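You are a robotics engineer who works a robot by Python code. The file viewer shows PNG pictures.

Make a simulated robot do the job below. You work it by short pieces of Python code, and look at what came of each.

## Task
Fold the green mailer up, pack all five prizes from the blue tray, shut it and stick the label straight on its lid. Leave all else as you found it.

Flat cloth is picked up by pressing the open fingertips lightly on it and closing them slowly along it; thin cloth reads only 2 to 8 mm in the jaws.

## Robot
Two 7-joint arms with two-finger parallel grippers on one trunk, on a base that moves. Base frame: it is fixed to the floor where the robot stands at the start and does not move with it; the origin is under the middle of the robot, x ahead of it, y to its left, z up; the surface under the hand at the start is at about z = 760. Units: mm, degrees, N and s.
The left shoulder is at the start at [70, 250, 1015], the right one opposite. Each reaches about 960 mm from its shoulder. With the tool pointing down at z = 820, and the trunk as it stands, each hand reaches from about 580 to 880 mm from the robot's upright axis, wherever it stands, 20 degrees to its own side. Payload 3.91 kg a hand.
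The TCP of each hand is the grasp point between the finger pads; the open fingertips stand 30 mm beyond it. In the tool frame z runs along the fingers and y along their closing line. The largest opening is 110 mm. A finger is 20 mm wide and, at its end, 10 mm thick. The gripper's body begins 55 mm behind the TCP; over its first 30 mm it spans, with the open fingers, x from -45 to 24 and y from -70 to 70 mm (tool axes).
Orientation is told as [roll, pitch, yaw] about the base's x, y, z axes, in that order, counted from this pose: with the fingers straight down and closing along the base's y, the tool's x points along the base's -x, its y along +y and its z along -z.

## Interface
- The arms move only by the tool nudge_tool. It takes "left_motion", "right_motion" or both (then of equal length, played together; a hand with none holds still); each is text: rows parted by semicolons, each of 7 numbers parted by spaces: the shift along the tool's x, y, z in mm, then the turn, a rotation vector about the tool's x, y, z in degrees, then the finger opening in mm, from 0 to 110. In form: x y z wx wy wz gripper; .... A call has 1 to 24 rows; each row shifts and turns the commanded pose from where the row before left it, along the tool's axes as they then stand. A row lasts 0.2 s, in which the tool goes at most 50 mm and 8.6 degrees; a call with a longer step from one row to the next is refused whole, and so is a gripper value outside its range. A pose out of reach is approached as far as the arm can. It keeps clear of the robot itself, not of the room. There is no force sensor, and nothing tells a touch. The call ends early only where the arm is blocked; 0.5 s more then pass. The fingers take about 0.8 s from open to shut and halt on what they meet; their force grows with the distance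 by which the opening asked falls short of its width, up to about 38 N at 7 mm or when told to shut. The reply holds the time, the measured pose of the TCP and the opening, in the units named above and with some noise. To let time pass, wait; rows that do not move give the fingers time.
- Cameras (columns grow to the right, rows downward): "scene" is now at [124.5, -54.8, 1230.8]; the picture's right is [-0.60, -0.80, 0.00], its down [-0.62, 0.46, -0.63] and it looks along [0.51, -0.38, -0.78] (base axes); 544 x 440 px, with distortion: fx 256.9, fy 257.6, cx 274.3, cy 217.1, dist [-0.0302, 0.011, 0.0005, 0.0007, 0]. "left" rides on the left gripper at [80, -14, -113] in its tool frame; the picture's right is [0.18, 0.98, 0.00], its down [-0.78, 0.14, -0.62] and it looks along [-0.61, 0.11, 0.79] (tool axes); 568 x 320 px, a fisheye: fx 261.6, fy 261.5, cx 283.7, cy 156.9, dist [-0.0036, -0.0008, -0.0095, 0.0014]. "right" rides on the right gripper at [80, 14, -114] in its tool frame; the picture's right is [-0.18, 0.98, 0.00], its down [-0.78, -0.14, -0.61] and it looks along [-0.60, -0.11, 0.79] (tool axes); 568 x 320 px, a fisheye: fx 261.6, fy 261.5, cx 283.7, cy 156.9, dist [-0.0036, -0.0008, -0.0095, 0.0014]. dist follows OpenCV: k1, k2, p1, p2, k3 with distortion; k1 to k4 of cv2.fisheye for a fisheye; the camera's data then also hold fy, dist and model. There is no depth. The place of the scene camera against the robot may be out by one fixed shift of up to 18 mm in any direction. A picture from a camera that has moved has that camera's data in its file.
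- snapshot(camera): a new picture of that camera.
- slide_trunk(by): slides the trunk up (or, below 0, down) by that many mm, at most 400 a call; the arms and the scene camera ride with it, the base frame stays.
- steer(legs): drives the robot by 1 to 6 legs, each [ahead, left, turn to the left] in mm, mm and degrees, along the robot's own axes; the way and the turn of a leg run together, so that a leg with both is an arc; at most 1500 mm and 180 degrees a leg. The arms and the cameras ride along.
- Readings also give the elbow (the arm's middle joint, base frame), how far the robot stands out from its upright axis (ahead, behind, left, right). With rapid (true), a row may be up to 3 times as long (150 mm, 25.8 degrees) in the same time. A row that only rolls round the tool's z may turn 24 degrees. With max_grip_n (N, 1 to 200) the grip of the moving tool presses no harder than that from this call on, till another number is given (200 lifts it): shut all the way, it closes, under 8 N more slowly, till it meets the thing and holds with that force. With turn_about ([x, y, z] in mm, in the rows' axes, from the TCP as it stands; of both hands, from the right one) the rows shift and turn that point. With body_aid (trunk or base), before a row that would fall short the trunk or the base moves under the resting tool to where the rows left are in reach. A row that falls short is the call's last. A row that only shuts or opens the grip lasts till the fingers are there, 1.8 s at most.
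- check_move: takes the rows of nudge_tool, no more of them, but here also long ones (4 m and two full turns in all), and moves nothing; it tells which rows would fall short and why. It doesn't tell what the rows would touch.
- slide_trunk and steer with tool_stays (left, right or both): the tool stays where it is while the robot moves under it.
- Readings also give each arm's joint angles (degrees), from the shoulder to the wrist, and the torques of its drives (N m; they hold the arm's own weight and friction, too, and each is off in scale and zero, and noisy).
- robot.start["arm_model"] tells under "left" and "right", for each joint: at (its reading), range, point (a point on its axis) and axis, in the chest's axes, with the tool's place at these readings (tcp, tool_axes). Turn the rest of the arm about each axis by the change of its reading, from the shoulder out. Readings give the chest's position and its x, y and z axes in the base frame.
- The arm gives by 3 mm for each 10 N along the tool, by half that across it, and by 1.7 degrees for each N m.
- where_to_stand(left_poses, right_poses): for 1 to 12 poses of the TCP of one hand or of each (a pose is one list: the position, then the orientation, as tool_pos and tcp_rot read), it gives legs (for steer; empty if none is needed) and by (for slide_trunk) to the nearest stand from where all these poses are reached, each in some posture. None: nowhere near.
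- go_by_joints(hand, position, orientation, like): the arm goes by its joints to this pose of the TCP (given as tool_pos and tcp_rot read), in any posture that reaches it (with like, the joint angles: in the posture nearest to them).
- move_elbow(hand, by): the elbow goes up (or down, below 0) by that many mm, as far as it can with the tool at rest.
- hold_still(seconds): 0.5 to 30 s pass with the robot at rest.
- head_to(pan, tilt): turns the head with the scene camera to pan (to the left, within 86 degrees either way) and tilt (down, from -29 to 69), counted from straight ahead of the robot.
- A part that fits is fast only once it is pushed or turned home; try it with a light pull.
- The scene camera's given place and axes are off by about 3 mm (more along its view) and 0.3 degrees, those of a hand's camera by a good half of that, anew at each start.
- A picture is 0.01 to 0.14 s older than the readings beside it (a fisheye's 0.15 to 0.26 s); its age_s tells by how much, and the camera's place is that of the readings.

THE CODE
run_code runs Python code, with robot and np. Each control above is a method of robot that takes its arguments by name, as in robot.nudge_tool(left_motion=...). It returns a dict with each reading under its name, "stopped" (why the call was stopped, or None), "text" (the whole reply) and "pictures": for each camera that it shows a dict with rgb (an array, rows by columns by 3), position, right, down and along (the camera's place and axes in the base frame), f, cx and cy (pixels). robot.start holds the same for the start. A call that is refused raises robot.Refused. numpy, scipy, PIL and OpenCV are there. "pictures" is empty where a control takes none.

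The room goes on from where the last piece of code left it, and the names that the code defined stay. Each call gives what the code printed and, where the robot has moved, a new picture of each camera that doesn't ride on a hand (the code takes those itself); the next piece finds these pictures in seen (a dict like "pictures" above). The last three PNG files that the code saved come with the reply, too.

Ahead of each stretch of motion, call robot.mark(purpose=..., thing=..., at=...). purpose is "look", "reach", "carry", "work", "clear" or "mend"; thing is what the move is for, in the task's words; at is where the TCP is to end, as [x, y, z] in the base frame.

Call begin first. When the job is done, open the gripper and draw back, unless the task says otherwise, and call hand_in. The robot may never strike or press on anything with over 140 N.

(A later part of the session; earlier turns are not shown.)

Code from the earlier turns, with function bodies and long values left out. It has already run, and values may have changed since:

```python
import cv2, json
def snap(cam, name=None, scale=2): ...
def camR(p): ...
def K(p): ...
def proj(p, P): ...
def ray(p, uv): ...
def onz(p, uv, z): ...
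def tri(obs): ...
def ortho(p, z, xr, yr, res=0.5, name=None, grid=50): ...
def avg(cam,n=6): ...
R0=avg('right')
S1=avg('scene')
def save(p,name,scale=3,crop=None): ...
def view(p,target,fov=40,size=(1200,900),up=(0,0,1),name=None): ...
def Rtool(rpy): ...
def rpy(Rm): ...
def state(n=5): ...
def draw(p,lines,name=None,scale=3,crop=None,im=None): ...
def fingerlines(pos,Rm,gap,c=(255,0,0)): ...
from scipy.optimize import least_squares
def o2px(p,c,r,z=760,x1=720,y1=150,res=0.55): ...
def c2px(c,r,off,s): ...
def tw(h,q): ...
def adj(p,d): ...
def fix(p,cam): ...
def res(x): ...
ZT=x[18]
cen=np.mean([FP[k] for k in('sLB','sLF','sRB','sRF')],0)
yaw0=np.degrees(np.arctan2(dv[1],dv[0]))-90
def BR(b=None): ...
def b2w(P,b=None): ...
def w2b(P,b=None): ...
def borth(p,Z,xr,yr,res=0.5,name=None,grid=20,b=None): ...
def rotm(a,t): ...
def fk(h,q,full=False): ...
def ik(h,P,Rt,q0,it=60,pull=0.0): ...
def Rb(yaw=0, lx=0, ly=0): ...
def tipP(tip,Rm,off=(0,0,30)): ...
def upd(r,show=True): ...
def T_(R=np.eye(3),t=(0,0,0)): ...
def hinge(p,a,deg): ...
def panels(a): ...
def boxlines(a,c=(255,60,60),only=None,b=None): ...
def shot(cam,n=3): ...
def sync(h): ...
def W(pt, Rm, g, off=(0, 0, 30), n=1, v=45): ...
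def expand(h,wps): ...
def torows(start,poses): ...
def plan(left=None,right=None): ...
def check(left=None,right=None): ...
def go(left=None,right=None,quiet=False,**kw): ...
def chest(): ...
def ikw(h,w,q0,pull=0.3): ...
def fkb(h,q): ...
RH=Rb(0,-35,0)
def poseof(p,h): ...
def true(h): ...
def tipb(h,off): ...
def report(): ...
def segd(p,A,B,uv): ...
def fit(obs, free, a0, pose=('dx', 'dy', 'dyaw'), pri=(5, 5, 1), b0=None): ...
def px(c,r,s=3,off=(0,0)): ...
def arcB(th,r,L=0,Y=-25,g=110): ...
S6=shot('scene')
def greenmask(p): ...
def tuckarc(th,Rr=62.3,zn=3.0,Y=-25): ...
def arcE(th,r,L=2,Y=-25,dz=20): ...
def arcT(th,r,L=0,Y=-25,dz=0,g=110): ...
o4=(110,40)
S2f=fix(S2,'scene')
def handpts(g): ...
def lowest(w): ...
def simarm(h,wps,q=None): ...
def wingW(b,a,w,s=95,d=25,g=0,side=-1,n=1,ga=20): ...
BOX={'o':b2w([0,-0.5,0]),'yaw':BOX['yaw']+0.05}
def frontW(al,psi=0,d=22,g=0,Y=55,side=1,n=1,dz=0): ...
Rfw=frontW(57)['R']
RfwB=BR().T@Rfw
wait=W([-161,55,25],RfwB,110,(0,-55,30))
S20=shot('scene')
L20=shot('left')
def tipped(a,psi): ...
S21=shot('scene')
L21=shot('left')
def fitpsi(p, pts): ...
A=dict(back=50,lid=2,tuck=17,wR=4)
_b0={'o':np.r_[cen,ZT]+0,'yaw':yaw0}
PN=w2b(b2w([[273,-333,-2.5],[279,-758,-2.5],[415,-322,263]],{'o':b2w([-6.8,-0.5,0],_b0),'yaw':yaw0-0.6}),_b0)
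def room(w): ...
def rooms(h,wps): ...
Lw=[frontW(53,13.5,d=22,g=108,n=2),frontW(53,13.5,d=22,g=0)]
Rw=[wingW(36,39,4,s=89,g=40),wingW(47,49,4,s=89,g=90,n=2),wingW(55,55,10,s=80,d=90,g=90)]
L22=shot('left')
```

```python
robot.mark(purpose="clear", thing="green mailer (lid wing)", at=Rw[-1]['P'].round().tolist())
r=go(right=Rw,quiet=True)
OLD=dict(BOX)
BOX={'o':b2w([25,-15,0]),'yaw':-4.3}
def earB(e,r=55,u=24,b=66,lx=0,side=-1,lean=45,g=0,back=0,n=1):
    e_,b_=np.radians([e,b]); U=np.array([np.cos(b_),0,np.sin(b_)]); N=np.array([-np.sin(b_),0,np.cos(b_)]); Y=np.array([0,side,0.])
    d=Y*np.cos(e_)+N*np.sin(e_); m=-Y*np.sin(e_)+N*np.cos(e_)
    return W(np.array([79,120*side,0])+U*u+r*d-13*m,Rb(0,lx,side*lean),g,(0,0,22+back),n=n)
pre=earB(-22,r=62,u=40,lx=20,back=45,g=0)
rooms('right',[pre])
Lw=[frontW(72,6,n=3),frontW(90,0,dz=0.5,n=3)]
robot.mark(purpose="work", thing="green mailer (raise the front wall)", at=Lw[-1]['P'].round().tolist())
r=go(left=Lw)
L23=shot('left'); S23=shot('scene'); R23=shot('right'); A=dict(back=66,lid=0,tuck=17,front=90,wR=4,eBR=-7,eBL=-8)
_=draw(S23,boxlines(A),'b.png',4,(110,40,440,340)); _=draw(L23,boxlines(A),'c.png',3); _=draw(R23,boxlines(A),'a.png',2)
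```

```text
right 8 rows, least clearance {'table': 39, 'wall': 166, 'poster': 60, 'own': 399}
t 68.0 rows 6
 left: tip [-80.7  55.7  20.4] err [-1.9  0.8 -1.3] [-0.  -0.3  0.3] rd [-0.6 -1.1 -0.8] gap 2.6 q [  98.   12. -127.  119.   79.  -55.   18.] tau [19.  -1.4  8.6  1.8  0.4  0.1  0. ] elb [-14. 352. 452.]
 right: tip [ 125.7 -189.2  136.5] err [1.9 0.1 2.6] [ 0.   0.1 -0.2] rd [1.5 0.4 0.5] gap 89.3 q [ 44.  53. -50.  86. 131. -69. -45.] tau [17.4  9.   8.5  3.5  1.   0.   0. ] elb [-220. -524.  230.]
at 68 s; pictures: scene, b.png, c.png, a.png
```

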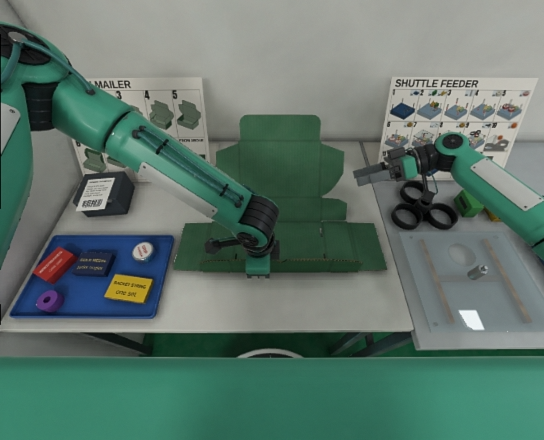

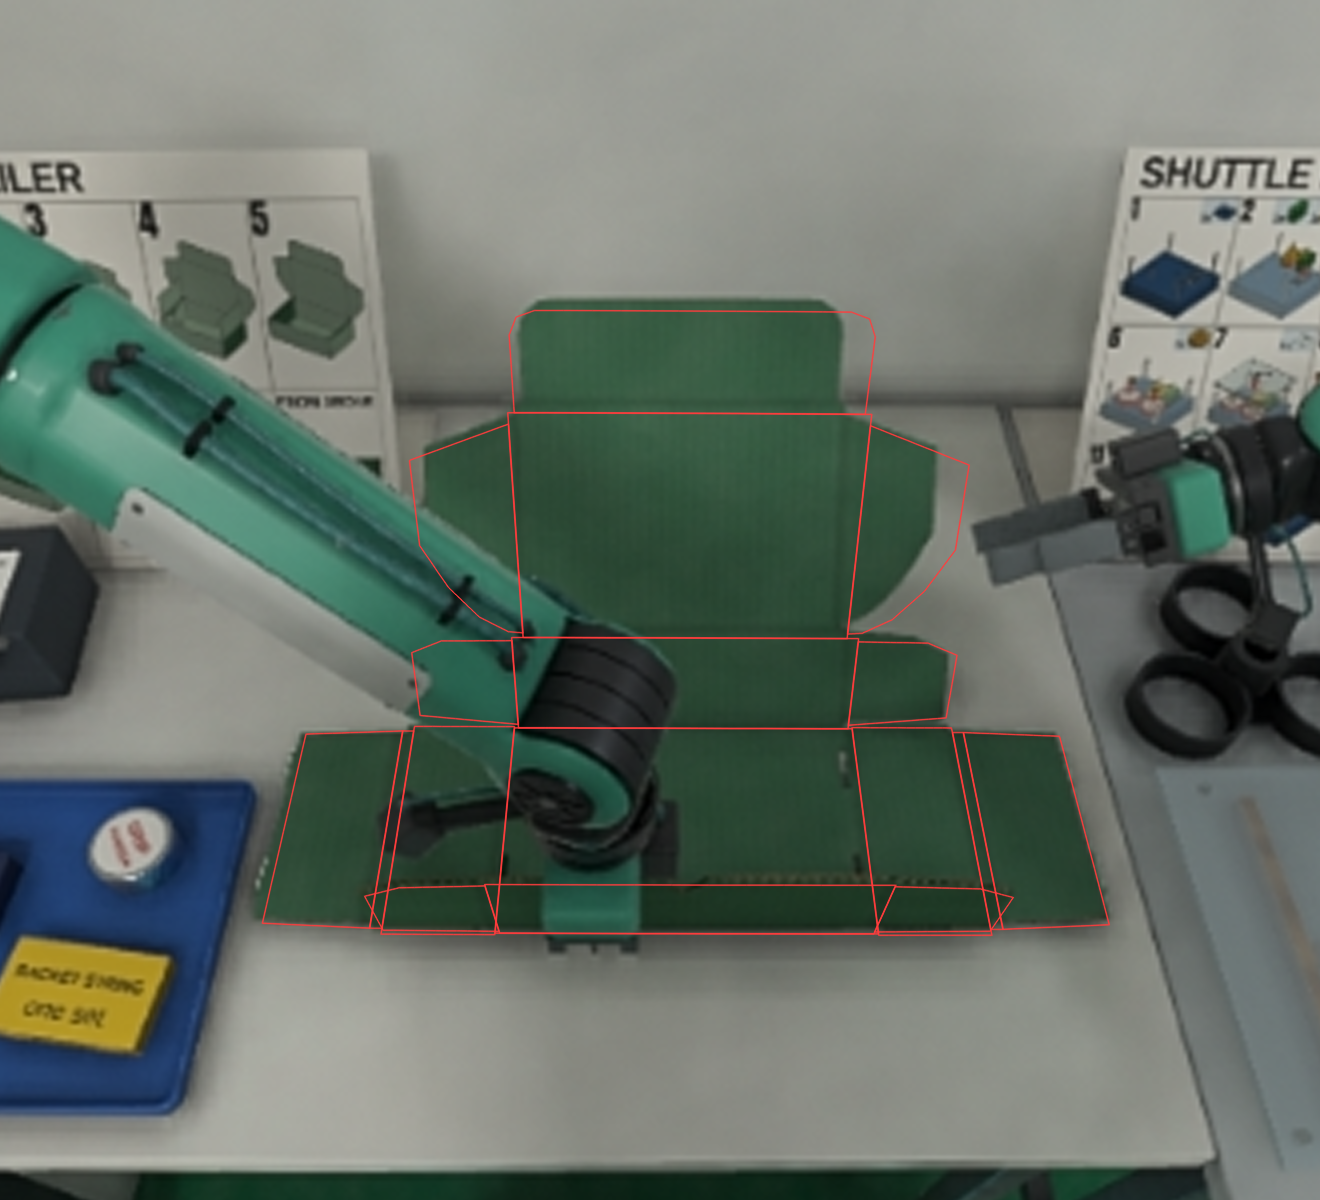

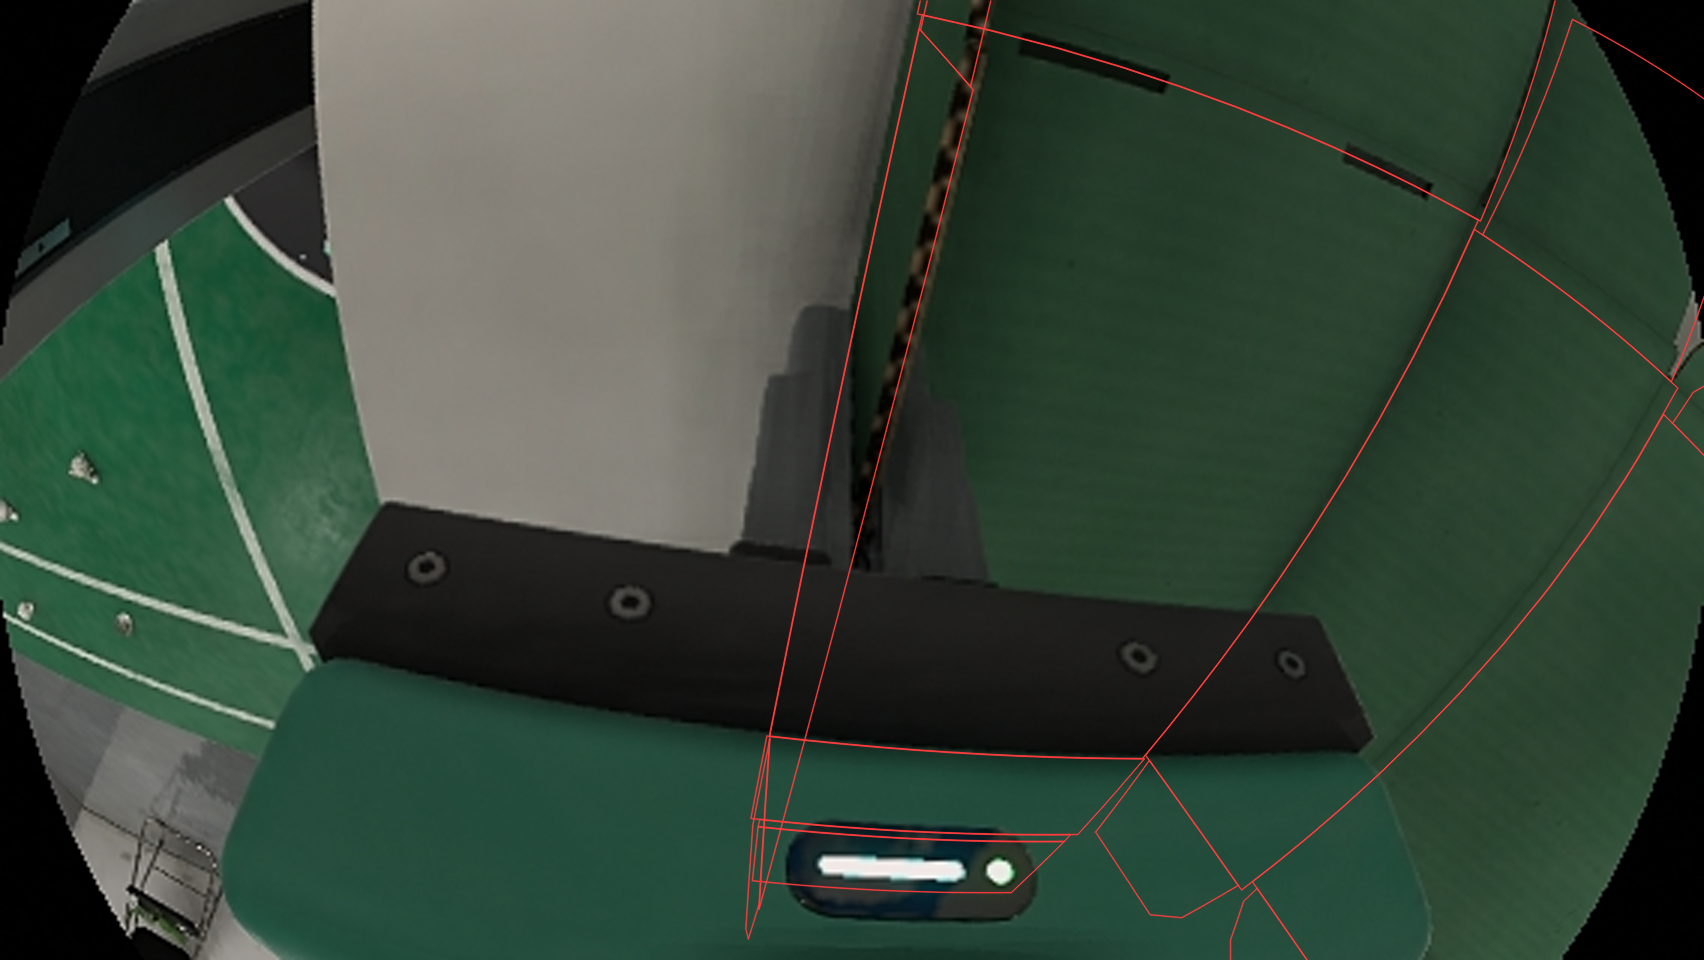

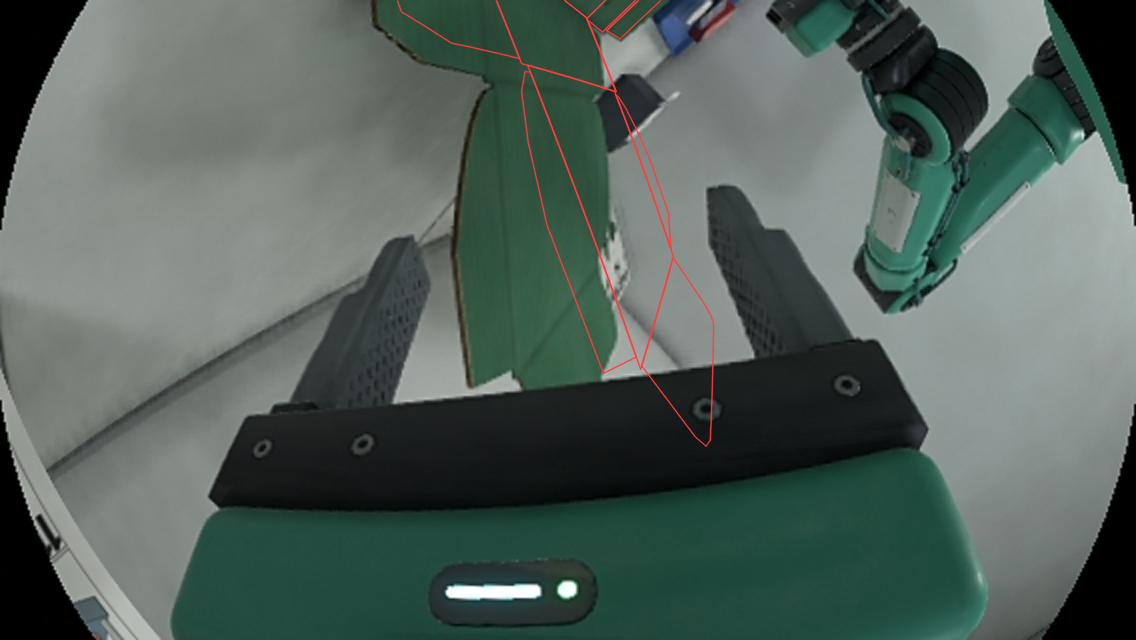

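```python
def fit(obs,free,a0,pose=('dx','dy','dyaw'),pri=(5,5,1),b0=None):
    b0=b0 or BOX
    def mk(x):
        a={**a0,**dict(zip(free,x))}; d=dict(zip(pose,x[len(free):]))
        b={'o':b0['o']+BR(b0)@[d.get('dx',0),d.get('dy',0),d.get('dz',0)],'yaw':b0['yaw']+d.get('dyaw',0)}; return a,b,d
    def res(x):
        a,b,d=mk(x); P=panels(a); o=[]
        T=hinge((79,0,0),(0,1,0),d.get('psi',0))@hinge((0,0,0),(1,0,0),d.get('roll',0)); P={k:v@T[:3,:3].T+T[:3,3] for k,v in P.items()}
        P['slot']=np.array([[X,Y,0] for Y in(117,-117) for X in(-58,-26,26,58)])@T[:3,:3].T+T[:3,3]
        for p,n,v,uv in obs:
            uv=np.asarray(uv,float)
            if isinstance(v,tuple): o.append(segd(p,b2w(P[n][v[0]],b),b2w(P[n][v[1]],b),uv))
            else: o+=list(proj(p,[b2w(P[n][v],b)])[0]-uv)
        return np.r_[o,x[len(free):]/np.array(pri[:len(pose)]),(x[:len(free)]-[a0.get(k,0) for k in free])/60]
    s=least_squares(res,np.r_[[a0.get(k,0) for k in free],np.zeros(len(pose))].astype(float))
    print({k:round(float(v),1) for k,v in zip(list(free)+list(pose),s.x)},'res',s.fun[:-len(s.x)].round(1)); return mk(s.x)[:2]
obs=[(L23,'slot',0,px(1022,44)),(L23,'slot',1,px(1167,86)),(L23,'slot',2,px(1346,154)),(L23,'slot',3,px(1430,192)),
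     (R23,'eBR',2,px(374,26,2)),(R23,'wR',5,px(471,386,2)),(R23,'lid',1,px(513,372,2)),(R23,'lid',2,px(601,274,2)),(R23,'back',2,px(604,92,2)),
     (S23,'tuck',(3,4),px(680,299,4,o4)),(S23,'wL',5,px(424,448,4,o4)),(S23,'wR',5,px(937,448,4,o4)),(S23,'eBR',2,px(947,650,4,o4)),
     (S23,'iR',2,px(1056,733,4,o4)),(S23,'iR',3,px(1108,921,4,o4)),(S23,'iL',2,px(299,732,4,o4)),(S23,'iL',3,px(255,920,4,o4))]
a,b=fit(obs,['back','lid','tuck','wR','eBR'],dict(back=55,lid=0,tuck=15,front=90),pose=('dx','dy','dyaw','psi'),pri=(4,6,1,3))
_=draw(S23,boxlines(a,b=b),'b.png',4,(110,40,440,340)); _=draw(R23,boxlines(a,b=b),'a.png',2)
```

```text
{'back': 55.7, 'lid': -10.0, 'tuck': 20.7, 'wR': 5.6, 'eBR': -9.6, 'dx': 0.5, 'dy': 4.9, 'dyaw': 0.1, 'psi': 0.4} res [ 0.7  0.2 -0.9  0.1  0.1  1.2  0.4  2.1  0.4  0.4  0.2 -2.6  0.7  0.9 -1.  -4.9 -1.2  1.9 -0.  -0.9 -0.3  0.   0.  -0.9 -0.2 -1.   0.4 -1.6  0.3 -0.1  0.4
 -0.3  0.4]
at 68 s; pictures: b.png, a.png
```

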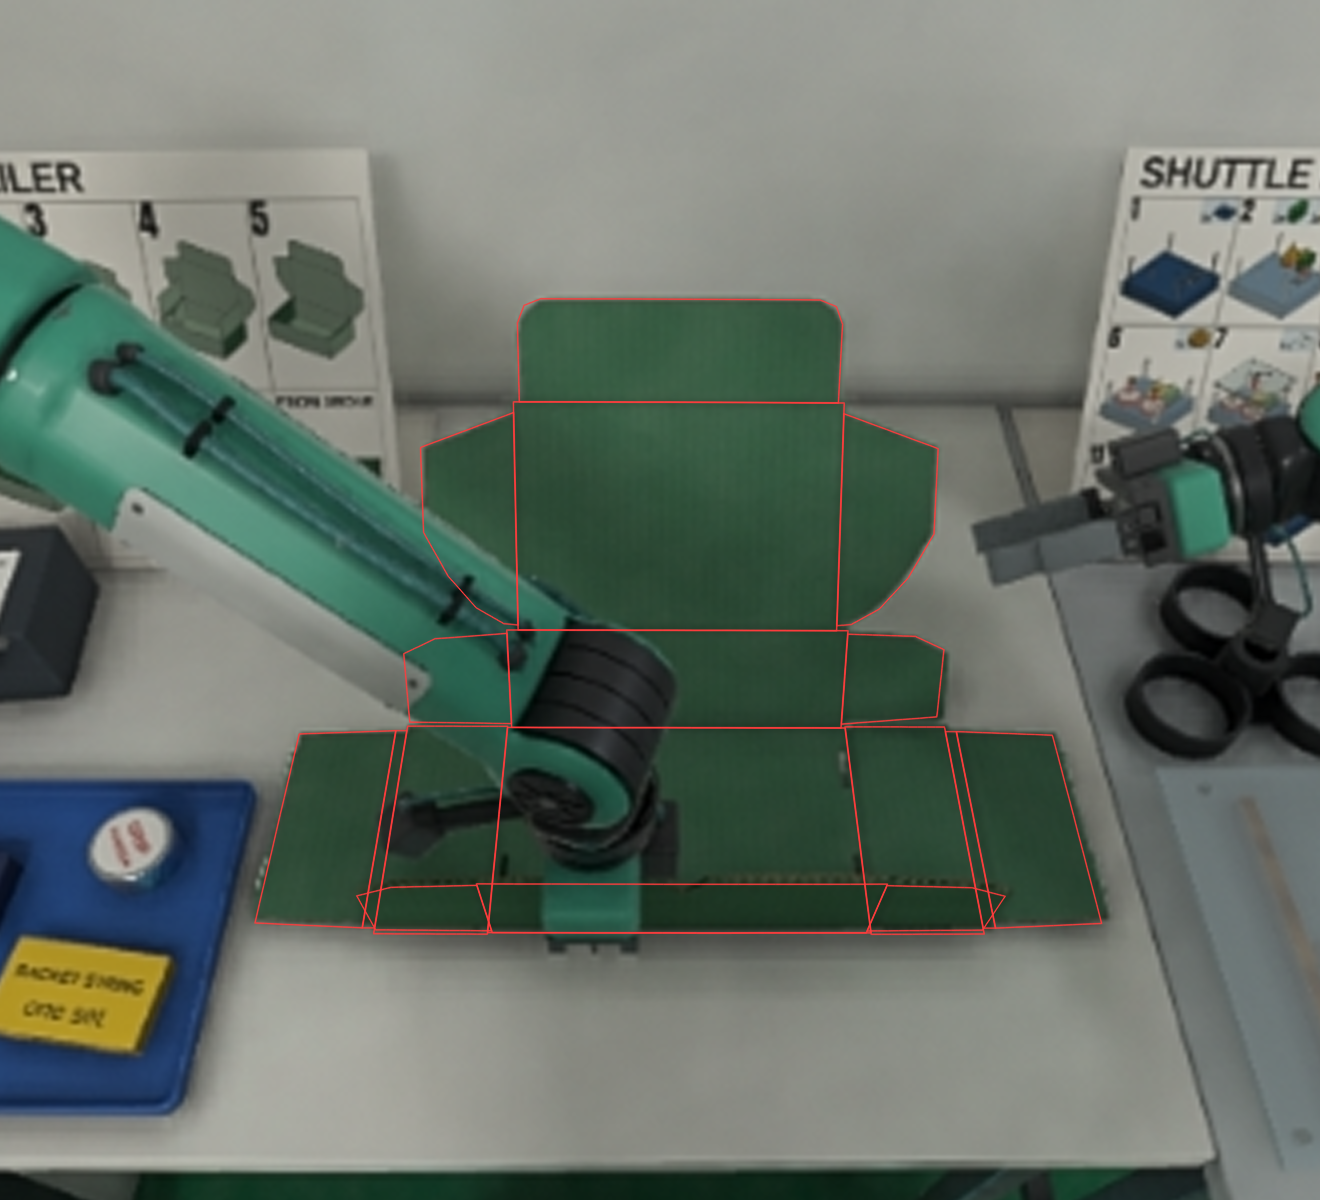

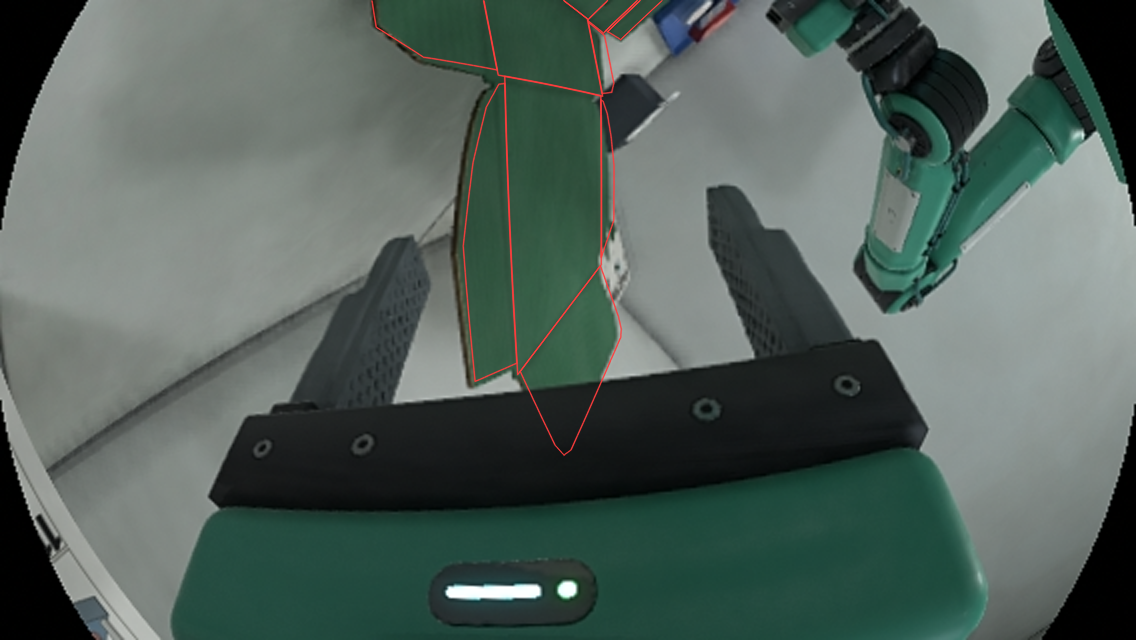

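```python
BOX={'o':b2w([0,4,0]),'yaw':BOX['yaw']}
YL=51
Lw=[frontW(112,d=18.5,Y=YL),frontW(136,d=18.5,Y=YL)]
rooms('left',Lw); check(left=Lw)
robot.mark(purpose="work", thing="green mailer (crease the front wall)", at=Lw[-1]['P'].round().tolist())
r=go(left=Lw)
S24=shot('scene'); A=dict(back=55,lid=-9,tuck=19,front=136,wR=4,eBR=-7,eBL=-8)
_=draw(S24,boxlines(A),'b.png',4,(110,40,440,340)); L24=shot('left'); _=draw(L24,boxlines(A),'c.png',2)
```

```text
left 6 rows, least clearance {'table': 7, 'wall': 281, 'poster': 311, 'own': 147}
6 rows: every row is in reach
t 69.7 rows 6
 left: tip [-67.3  52.   12.2] err [-1.8  1.1  0.3] [-0.1 -0.4  0.1] rd [-0.5 -1.   0.7] gap 2.6 q [  82.   14. -117.   85.  128.  -80.  -31.] tau [22.7 -1.2  8.1  2.8  0.7 -0.3  0.1] elb [-18. 359. 347.]
 right: tip [ 125.4 -193.1  136.4] err [1.7 0.2 2.5] [ 0.   0.1 -0.2] rd [1.3 0.5 0.5] gap 89.3 q [ 44.  53. -50.  86. 131. -69. -45.] tau [17.2  8.7  8.6  3.7  1.   0.1  0.1] elb [-217. -530.  232.]
at 70 s; pictures: scene, b.png, c.png
```

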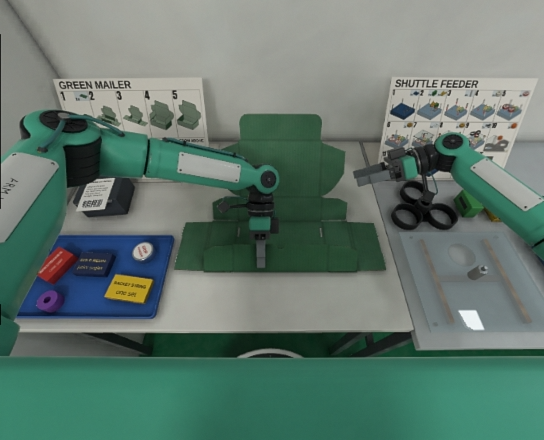

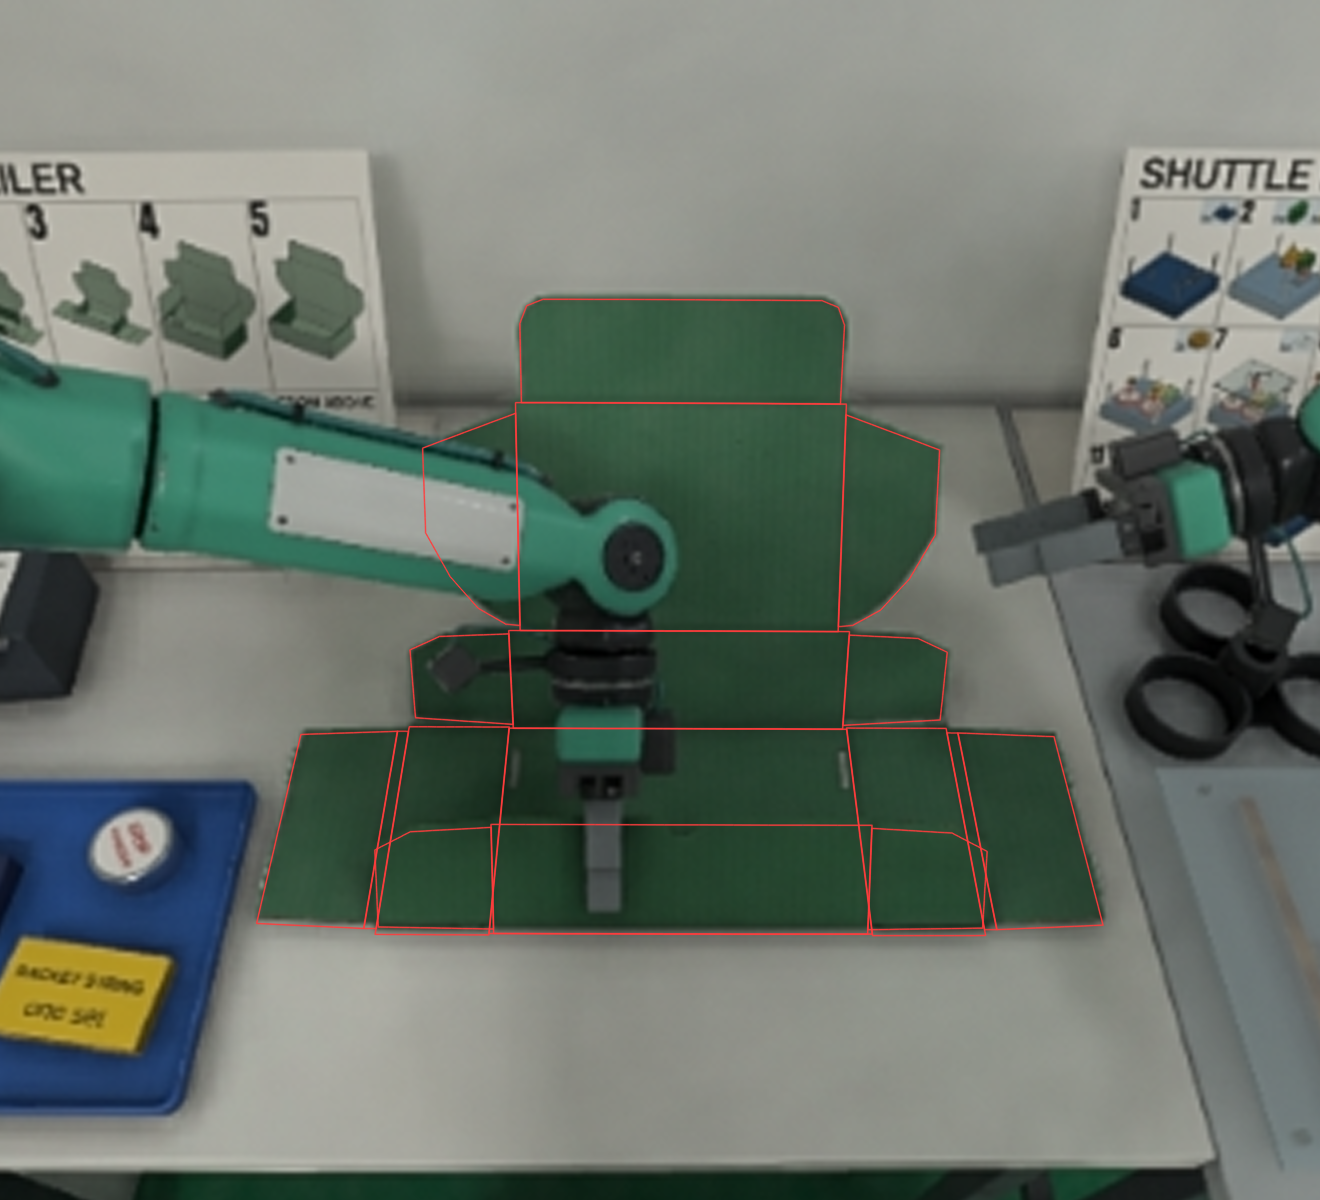

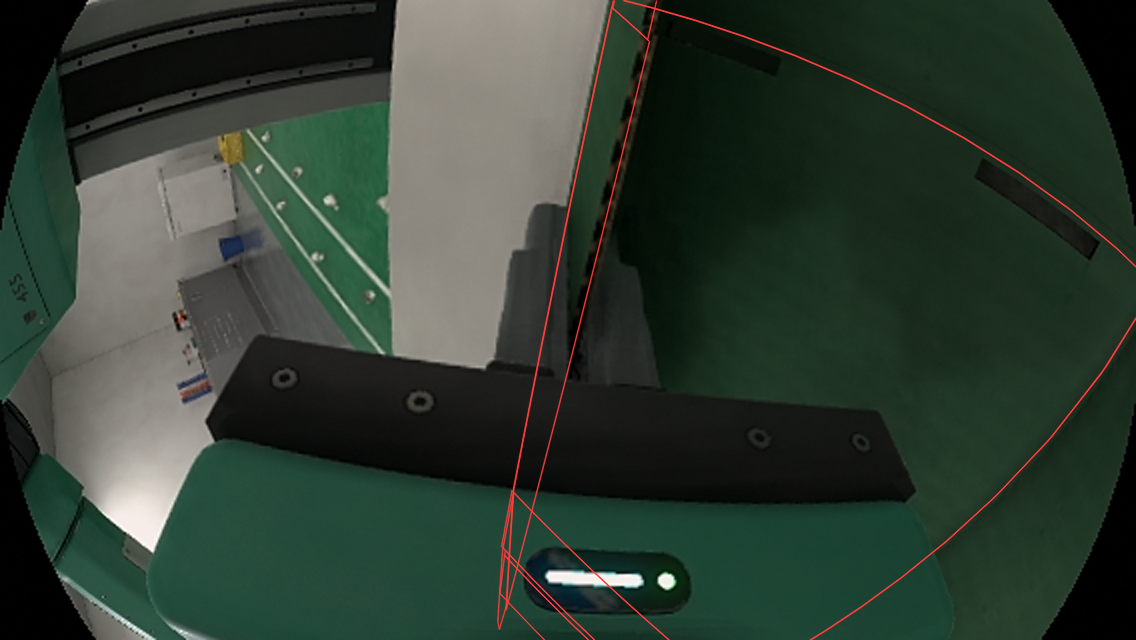

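```python
r=upd(robot.hold_still(seconds=12),False)
r=go(left=[frontW(90,d=18.5,Y=YL),frontW(90,d=18.5,Y=YL,g=10),frontW(90,d=18.5,Y=YL,g=96)])
S25=shot('scene'); L25=shot('left'); A=dict(back=55,lid=-9,tuck=19,front=70,wR=4,eBR=-7,eBL=-8)
_=draw(S25,boxlines(A),'b.png',4,(110,40,440,340)); _=draw(L25,boxlines(A),'c.png',3)
```

```text
t 84.4 rows 8
 left: tip [-80.7  50.5  15.7] err [-1.8 -0.5 -2. ] [ 0.1 -0.1  0.1] rd [-1.9 -0.6  0.6] gap 95.6 q [ 100.   10. -129.  118.   80.  -52.   18.] tau [20.2 -0.8  7.8  3.   0.   0.1 -0. ] elb [-10. 335. 461.]
 right: tip [ 125.8 -193.1  136.4] err [2.  0.2 2.4] [ 0.   0.1 -0.2] rd [1.6 0.4 0.4] gap 89.3 q [ 44.  53. -50.  86. 131. -69. -46.] tau [17.5  9.2  8.8  3.8  1.   0.  -0. ] elb [-217. -530.  232.]
at 84 s; pictures: scene, b.png, c.png
```

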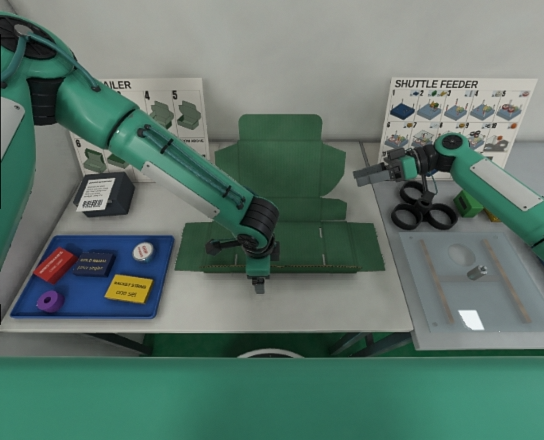

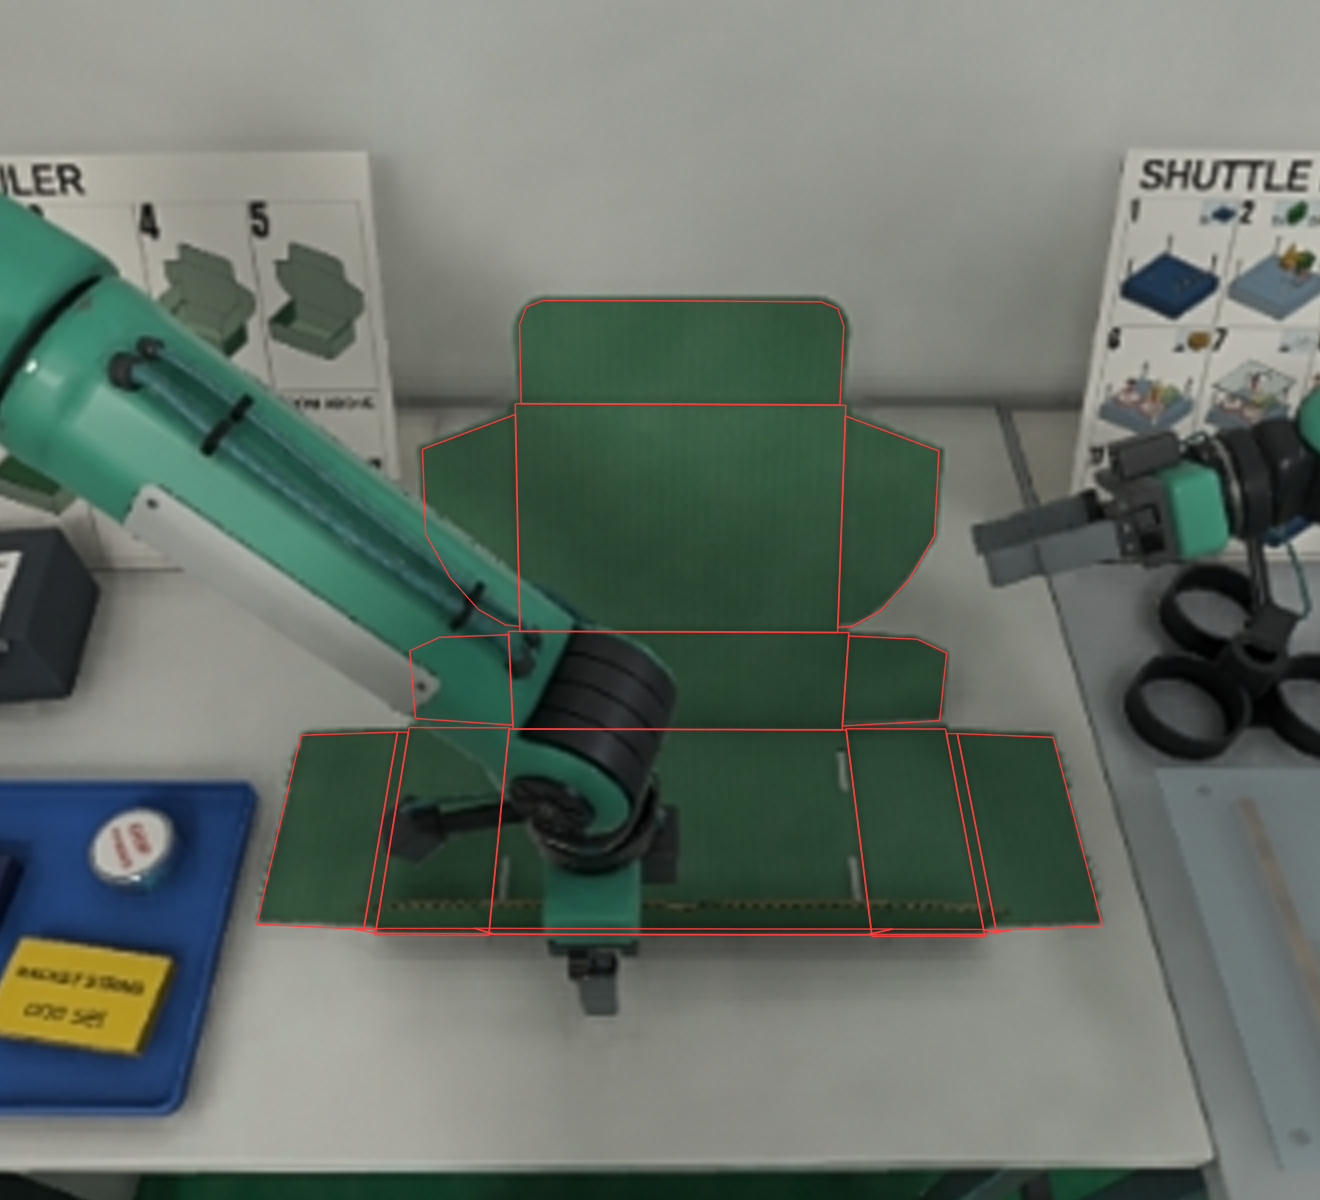

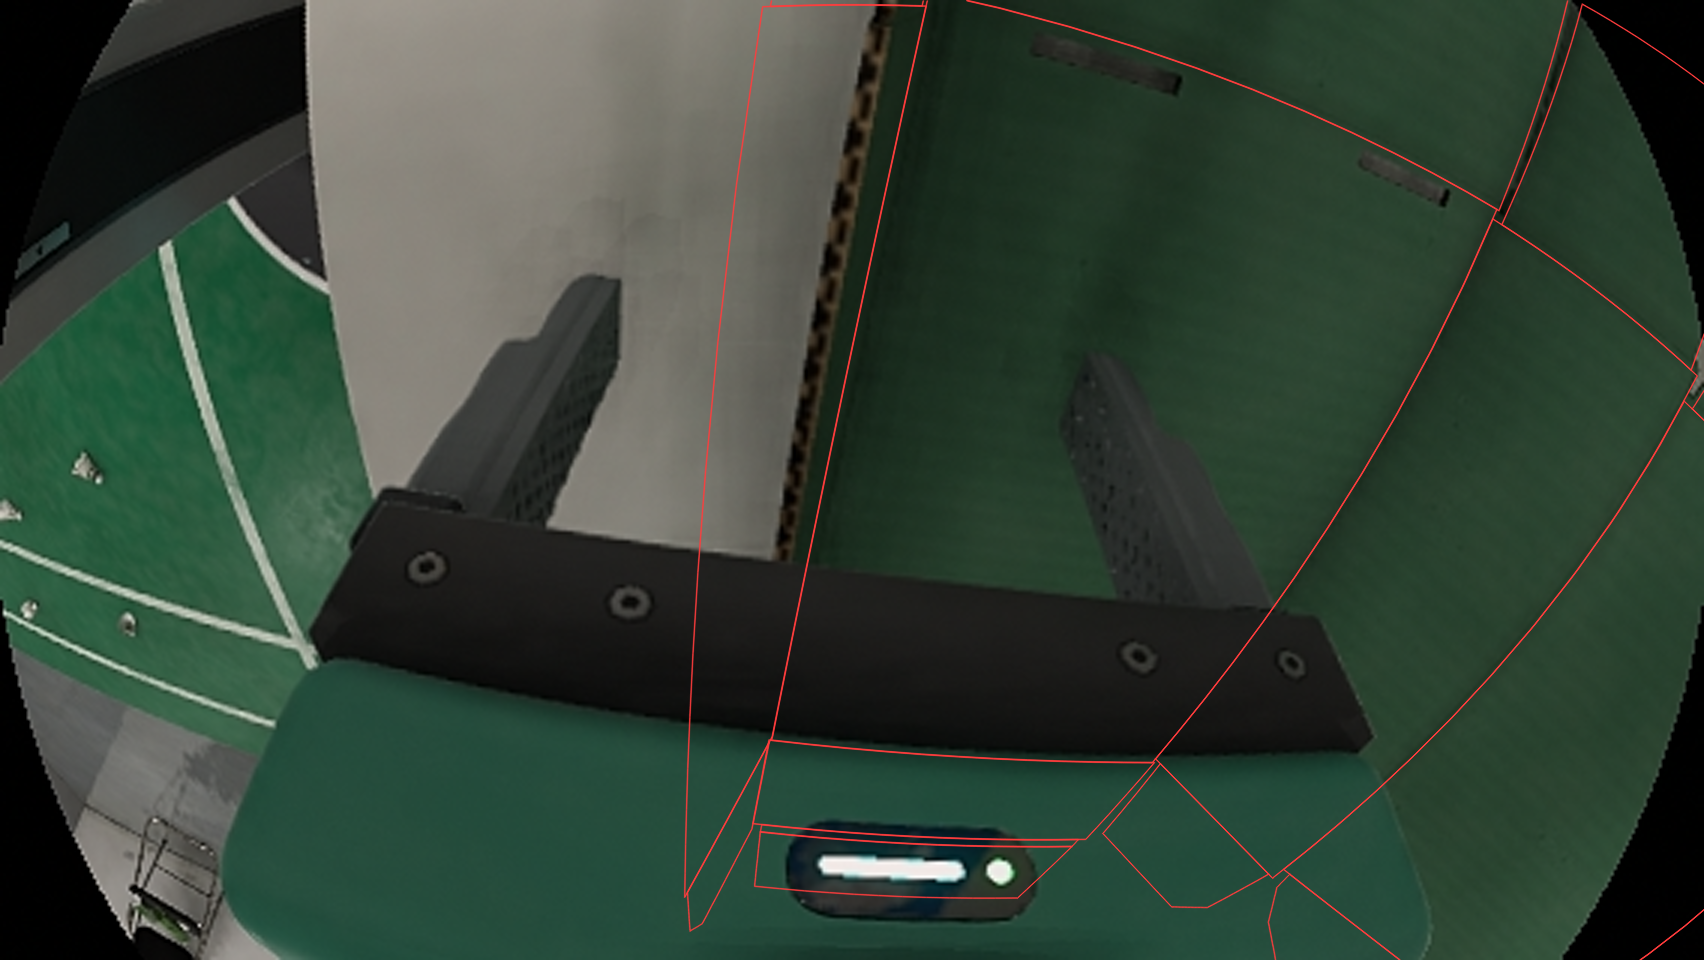

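```python
obs=[(L25,'slot',0,px(1034,44)),(L25,'slot',1,px(1180,88)),(L25,'slot',2,px(1360,161)),(L25,'slot',3,px(1447,199)),(L25,'front',(1,2),px(868,70)),(L25,'front',(1,2),px(795,500)),
     (S25,'front',(1,2),px(780,906,4,o4)),(S25,'tuck',(3,4),px(680,297,4,o4)),(S25,'wL',5,px(421,446,4,o4)),(S25,'wR',5,px(941,448,4,o4)),(S25,'eBR',2,px(948,651,4,o4)),
     (S25,'iR',2,px(1054,735,4,o4)),(S25,'iR',3,px(1103,925,4,o4)),(S25,'iL',2,px(300,733,4,o4)),(S25,'iL',3,px(257,924,4,o4))]
R25=shot('right')
obs+=[]
a,b=fit(obs,['back','lid','front'],dict(back=55,lid=-8,tuck=19,front=80,eBR=-8,wR=4),pose=('dx','dy','dyaw'),pri=(3,3,1))
_=draw(R25,boxlines(a,b=b),'a.png',2)
def frontW(al,psi=0,d=22,g=0,Y=55,side=1,n=1,dz=0,ga=0):
    al,psi,ga=np.radians([al,psi,ga]); C=np.array([79-158*np.cos(psi),Y,158*np.sin(psi)-0.8+dz]); e=np.array([-np.cos(al),0,np.sin(al)]); S=np.array([0,side,0.])
    z=-(e*np.cos(ga)+S*np.sin(ga)); x=S*np.cos(ga)-e*np.sin(ga); return W(C+d*e,np.stack([x,np.cross(z,x),z],1),g,n=n)
def gapto(w,a,only=None,skipfingers=False):
    # least distance from the hand outline to the mailer's panels
    H=handpts(w['g']); 
    if skipfingers: H=H[H[:,2]<=-55]
    P=w2b(w['P']+H@w['R'].T); out={}
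    for n,q in panels(a).items():
        if only and n not in only: continue
        o=q[0]; e1=(q[1]-o)/np.linalg.norm(q[1]-o); nn=np.cross(e1,q[-1]-o); nn/=np.linalg.norm(nn); e2=np.cross(nn,e1)
        poly=np.c_[(q-o)@e1,(q-o)@e2].astype(np.float32); L=np.c_[(P-o)@e1,(P-o)@e2]; hgt=(P-o)@nn
        idx=np.where(np.abs(hgt)<60)[0]
        if len(idx)==0: continue
        dd=np.array([max(0,-cv2.pointPolygonTest(poly,(float(L[i,0]),float(L[i,1])),True)) for i in idx]); m=np.hypot(dd,hgt[idx]).min()
        if m<45: out[n]=round(float(m))
    return out
wl=frontW(84,d=30,Y=88,ga=45)
print(room(wl)); print(gapto(wl,dict(back=150,lid=-35,tuck=17,front=84),skipfingers=True)); check(left=[wl])
```

```text
{'back': 57.9, 'lid': -10.2, 'front': 79.5, 'dx': 1.7, 'dy': 0.5, 'dyaw': 0.1} res [ 0.1  0.  -1.  -0.3  0.4 -0.1 -0.2  1.2 -1.   1.4 -0.3  0.3 -0.6  0.4 -0.3  0.3 -0.7 -0.2 -0.7 -0.1 -0.7 -0.7 -0.   0.  -0.2 -0.6]
{'table': 23, 'wall': 464, 'poster': 390, 'own': 269}
{'front': 32, 'lid': 21, 'eFL': 5, 'wL': 1}
6 rows: every row is in reach
at 84 s; pictures: scene, a.png
```

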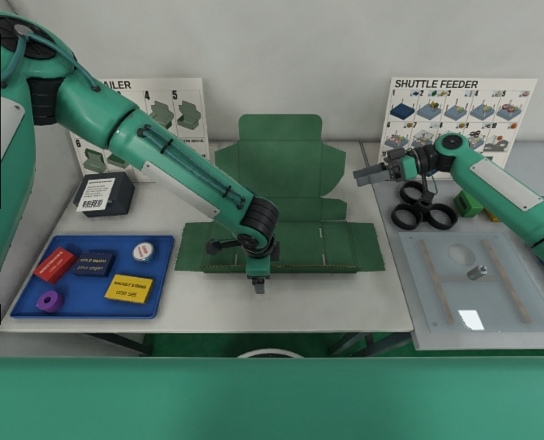

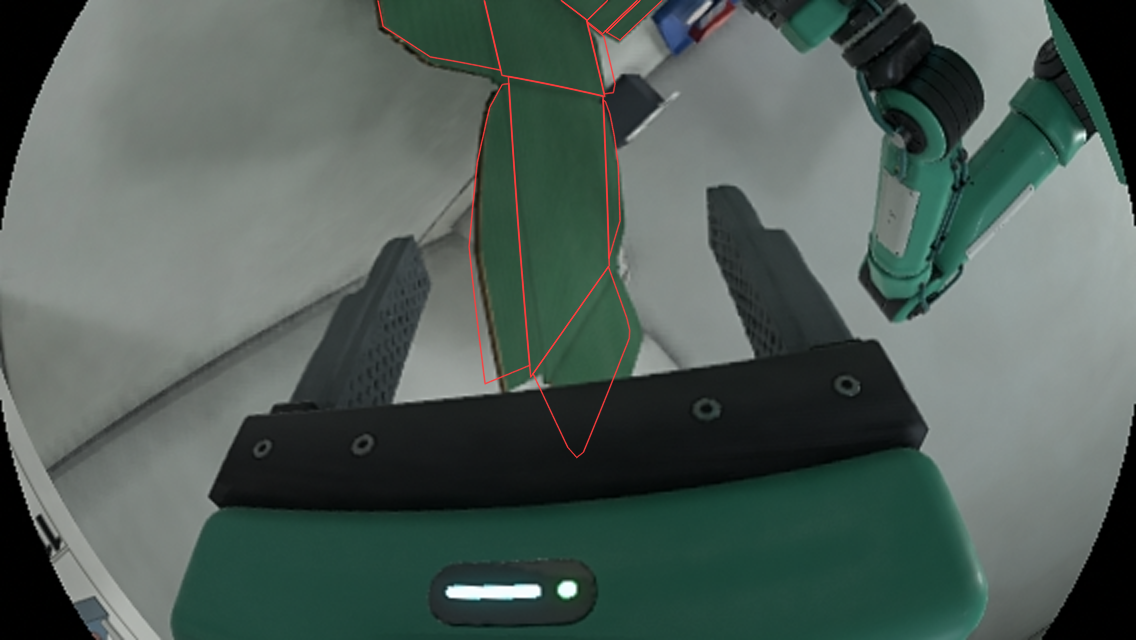

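```python
BOX={'o':b2w([1.2,0.4,0]),'yaw':BOX['yaw']+0.1}
def lidW(b,a,g=0,out=0,n=1,dz=0,side=1):
    w=wingW(b,a,0,s=107,d=-18,g=g,side=side,ga=45,n=n); w['P']=w['P']-w['R'][:,2]*out+[0,0,dz]; return w
up=frontW(90,d=95,Y=YL+10,g=80)
Lw=[up,lidW(60,56,g=64,out=105),lidW(59,52,g=64,out=70)]
L2w=[lidW(59,52,g=64),lidW(59,52),lidW(75,72),lidW(90,88,dz=-1.5)]
rooms('left',Lw+L2w)
A=dict(back=59,lid=-7,tuck=19,front=79)
print([gapto(p,A) for p in expand('left',Lw)])
for o in simarm('left',Lw+L2w)[::3]: print(*o)
check(left=Lw+L2w)
def earF(e,r=55,u=26,f=80,side=-1,lean=35,g=0,back=0,n=1,lx=0):
    e_,b_=np.radians([e,f]); U=np.array([-np.cos(b_),0,np.sin(b_)]); N=np.array([np.sin(b_),0,np.cos(b_)]); Y=np.array([0,side,0.])
    d=Y*np.cos(e_)+N*np.sin(e_); m=-Y*np.sin(e_)+N*np.cos(e_)
    return W(np.array([-79,120*side,0])+U*u+r*d-13*m,Rb(0,lx,side*lean),g,(0,0,22+back),n=n)
for e,lx in[(-15,0),(15,0),(45,-4),(75,-10),(105,-16),(130,-20),(152,-22)]:
    print(e,gapto(earB(e,b=90,lx=lx,u=26),dict(back=90,lid=-2,tuck=19,front=79,eBR=max(e,-7))), gapto(earF(e),dict(back=90,lid=-2,tuck=19,front=79,eBR=75,eFR=max(e,0))))
```

```text
left 19 rows, least clearance {'table': 58, 'wall': 50, 'poster': 341, 'own': 27}
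[{'front': 31}, {'front': 35}, {'front': 41}, {}, {}, {}, {'lid': 33, 'wL': 30}, {'lid': 26, 'tuck': 41, 'wL': 10}, {'lid': 36, 'tuck': 40, 'wL': 14}, {}, {'lid': 41, 'tuck': 40, 'wL': 35}]
0 [ 101.   15. -123.  121.   83.  -59.   15.] 0.0 [-19. 366. 470.] 56
3 [ 101.   30. -115.  113.  103.  -60.  -12.] 0.0 [-57. 467. 470.] 115
6 [  94.   36. -104.   88.  128.  -70.  -40.] 0.0 [-72. 501. 426.] 148
9 [ 84.  28. -88.  50. 140. -93. -54.] 0.0 [-44. 448. 370.] 184
12 [ 76.  24. -84.  56. 136. -86. -48.] 0.0 [-44. 426. 319.] 115
15 [ 77.  34. -83.  77. 128. -72. -46.] 0.0 [-71. 486. 331.] 153
18 [ 78.  46. -86. 105. 111. -52. -41.] 0.0 [-120.  555.  350.] 171
19 rows: every row is in reach
-15 {'back': 41, 'eBR': 8, 'wR': 12, 'oR': 21, 'sR': 33, 'iR': 36} {'base': 45, 'front': 41, 'eFR': 10, 'oR': 22, 'sR': 34, 'iR': 38}
15 {'back': 44, 'eBR': 0, 'wR': 18, 'oR': 13, 'sR': 22, 'iR': 28} {'front': 44, 'eFR': 0, 'oR': 14, 'sR': 21, 'iR': 28}
45 {'base': 42, 'back': 41, 'eBR': 0, 'wR': 17, 'oR': 13, 'sR': 28, 'iR': 30} {'base': 44, 'front': 41, 'eFR': 1, 'oR': 18, 'sR': 31, 'iR': 37}
75 {'base': 26, 'back': 41, 'eBR': 0, 'wR': 41, 'oR': 12, 'sR': 38, 'iR': 33} {'base': 34, 'front': 43, 'eFR': 0, 'eBR': 32, 'oR': 22}
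105 {'base': 12, 'back': 45, 'eFR': 21, 'eBR': 0, 'wR': 44, 'oR': 13, 'sR': 30, 'iR': 30} {'base': 23, 'front': 45, 'eFR': 0, 'eBR': 25, 'oR': 23}
130 {'base': 11, 'front': 35, 'back': 38, 'eFR': 6, 'eBR': 0, 'wR': 43, 'oR': 26, 'sR': 30, 'iR': 34} {'base': 22, 'front': 39, 'eFR': 1, 'eBR': 33, 'oR': 33}
152 {'base': 11, 'front': 17, 'back': 25, 'lid': 41, 'eFR': 1, 'eBR': 0, 'wR': 33, 'oR': 26, 'sR': 40} {'base': 20, 'front': 26, 'eFR': 0, 'eBR': 38, 'oR': 44}
at 84 s; pictures: scene
```

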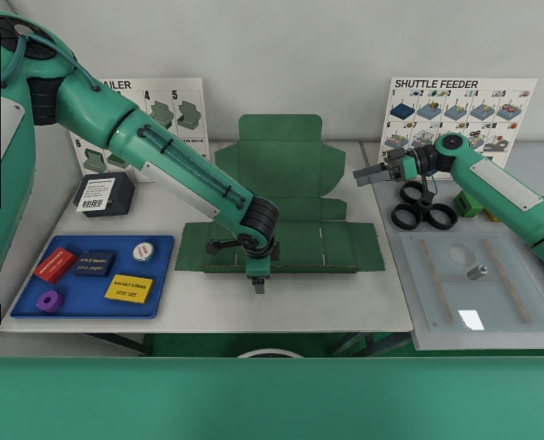

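```python
S1f=fix(S1,'scene')
for p,uv in[(S1f,px(600,60)),(S1f,px(632,270)),(S2f,px(60,60)),(S2f,px(160,205))]:
    o=w2b(p['position'],_b0); d=ray(p,uv)[0]@BR(_b0)
    print([ (o+d*(Xw-o[0])/d[0]).round(0) for Xw in(456,480)])
X,e=tri([(S1f,px(637,288)),(S2f,px(158,238))]); print('own poster TL',w2b(X,_b0),e)
X,e=tri([(fix(S6,'scene') if False else S6,px(368,147,4,o4)),(fix(R0,'right'),px(1010,612,2))]); print(w2b(X,_b0),e)
print(w2b(BOX['o'],_b0))
Lw=[up,lidW(66,62,g=70,out=100),lidW(60,54,g=70,out=68)]
rooms('left',Lw+L2w); print([gapto(p,A) for p in expand('left',Lw)])
for e,lx,ln in[(-15,0,45),(15,0,45),(45,-2,45),(75,-6,42),(105,-10,38),(130,-12,35),(152,-13,33)]:
    print(e,gapto(earB(e,b=90,lx=lx,u=28,lean=ln),dict(back=90,lid=-2,tuck=19,front=79,eBR=max(e,-7))))
save(S25,'a.png',4,(0,0,200,330))
```

```text
[array([456., 650., 430.]), array([480., 661., 428.])]
[array([456., 649., 262.]), array([480., 660., 255.])]
[array([456., 645., 380.]), array([480., 664., 373.])]
[array([456., 643., 264.]), array([480., 662., 253.])]
own poster TL [400.24 620.05 261.79] [1.1857235508984696, 1.1857235508984856]
[311.33 187.93 290.66] [16.480728199655037, 16.480728199654767]
[ 17.64 -12.96   0.  ]
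left 20 rows, least clearance {'table': 58, 'wall': 61, 'poster': 341, 'own': 31}
[{'front': 31}, {'front': 35}, {'front': 41}, {}, {}, {}, {'wL': 44}, {'lid': 36, 'wL': 27}, {'lid': 35, 'tuck': 39, 'wL': 16}, {'wL': 43}, {'lid': 41, 'tuck': 42, 'wL': 31}, {'lid': 38, 'tuck': 40, 'wL': 32}]
-15 {'back': 41, 'eBR': 8, 'wR': 11, 'oR': 22, 'sR': 35, 'iR': 37}
15 {'back': 44, 'eBR': 0, 'wR': 17, 'oR': 15, 'sR': 24, 'iR': 29}
45 {'base': 43, 'back': 41, 'eBR': 0, 'wR': 14, 'oR': 15, 'sR': 30, 'iR': 32}
75 {'base': 28, 'back': 42, 'eBR': 0, 'wR': 35, 'oR': 15, 'sR': 40, 'iR': 42}
105 {'base': 14, 'eFR': 38, 'eBR': 0, 'wR': 31, 'oR': 15}
130 {'base': 14, 'back': 39, 'lid': 37, 'eFR': 26, 'eBR': 0, 'wR': 28, 'oR': 29}
152 {'base': 14, 'front': 37, 'back': 26, 'lid': 18, 'eFR': 24, 'eBR': 0, 'wR': 16, 'oR': 41}
at 84 s; pictures: a.png
```

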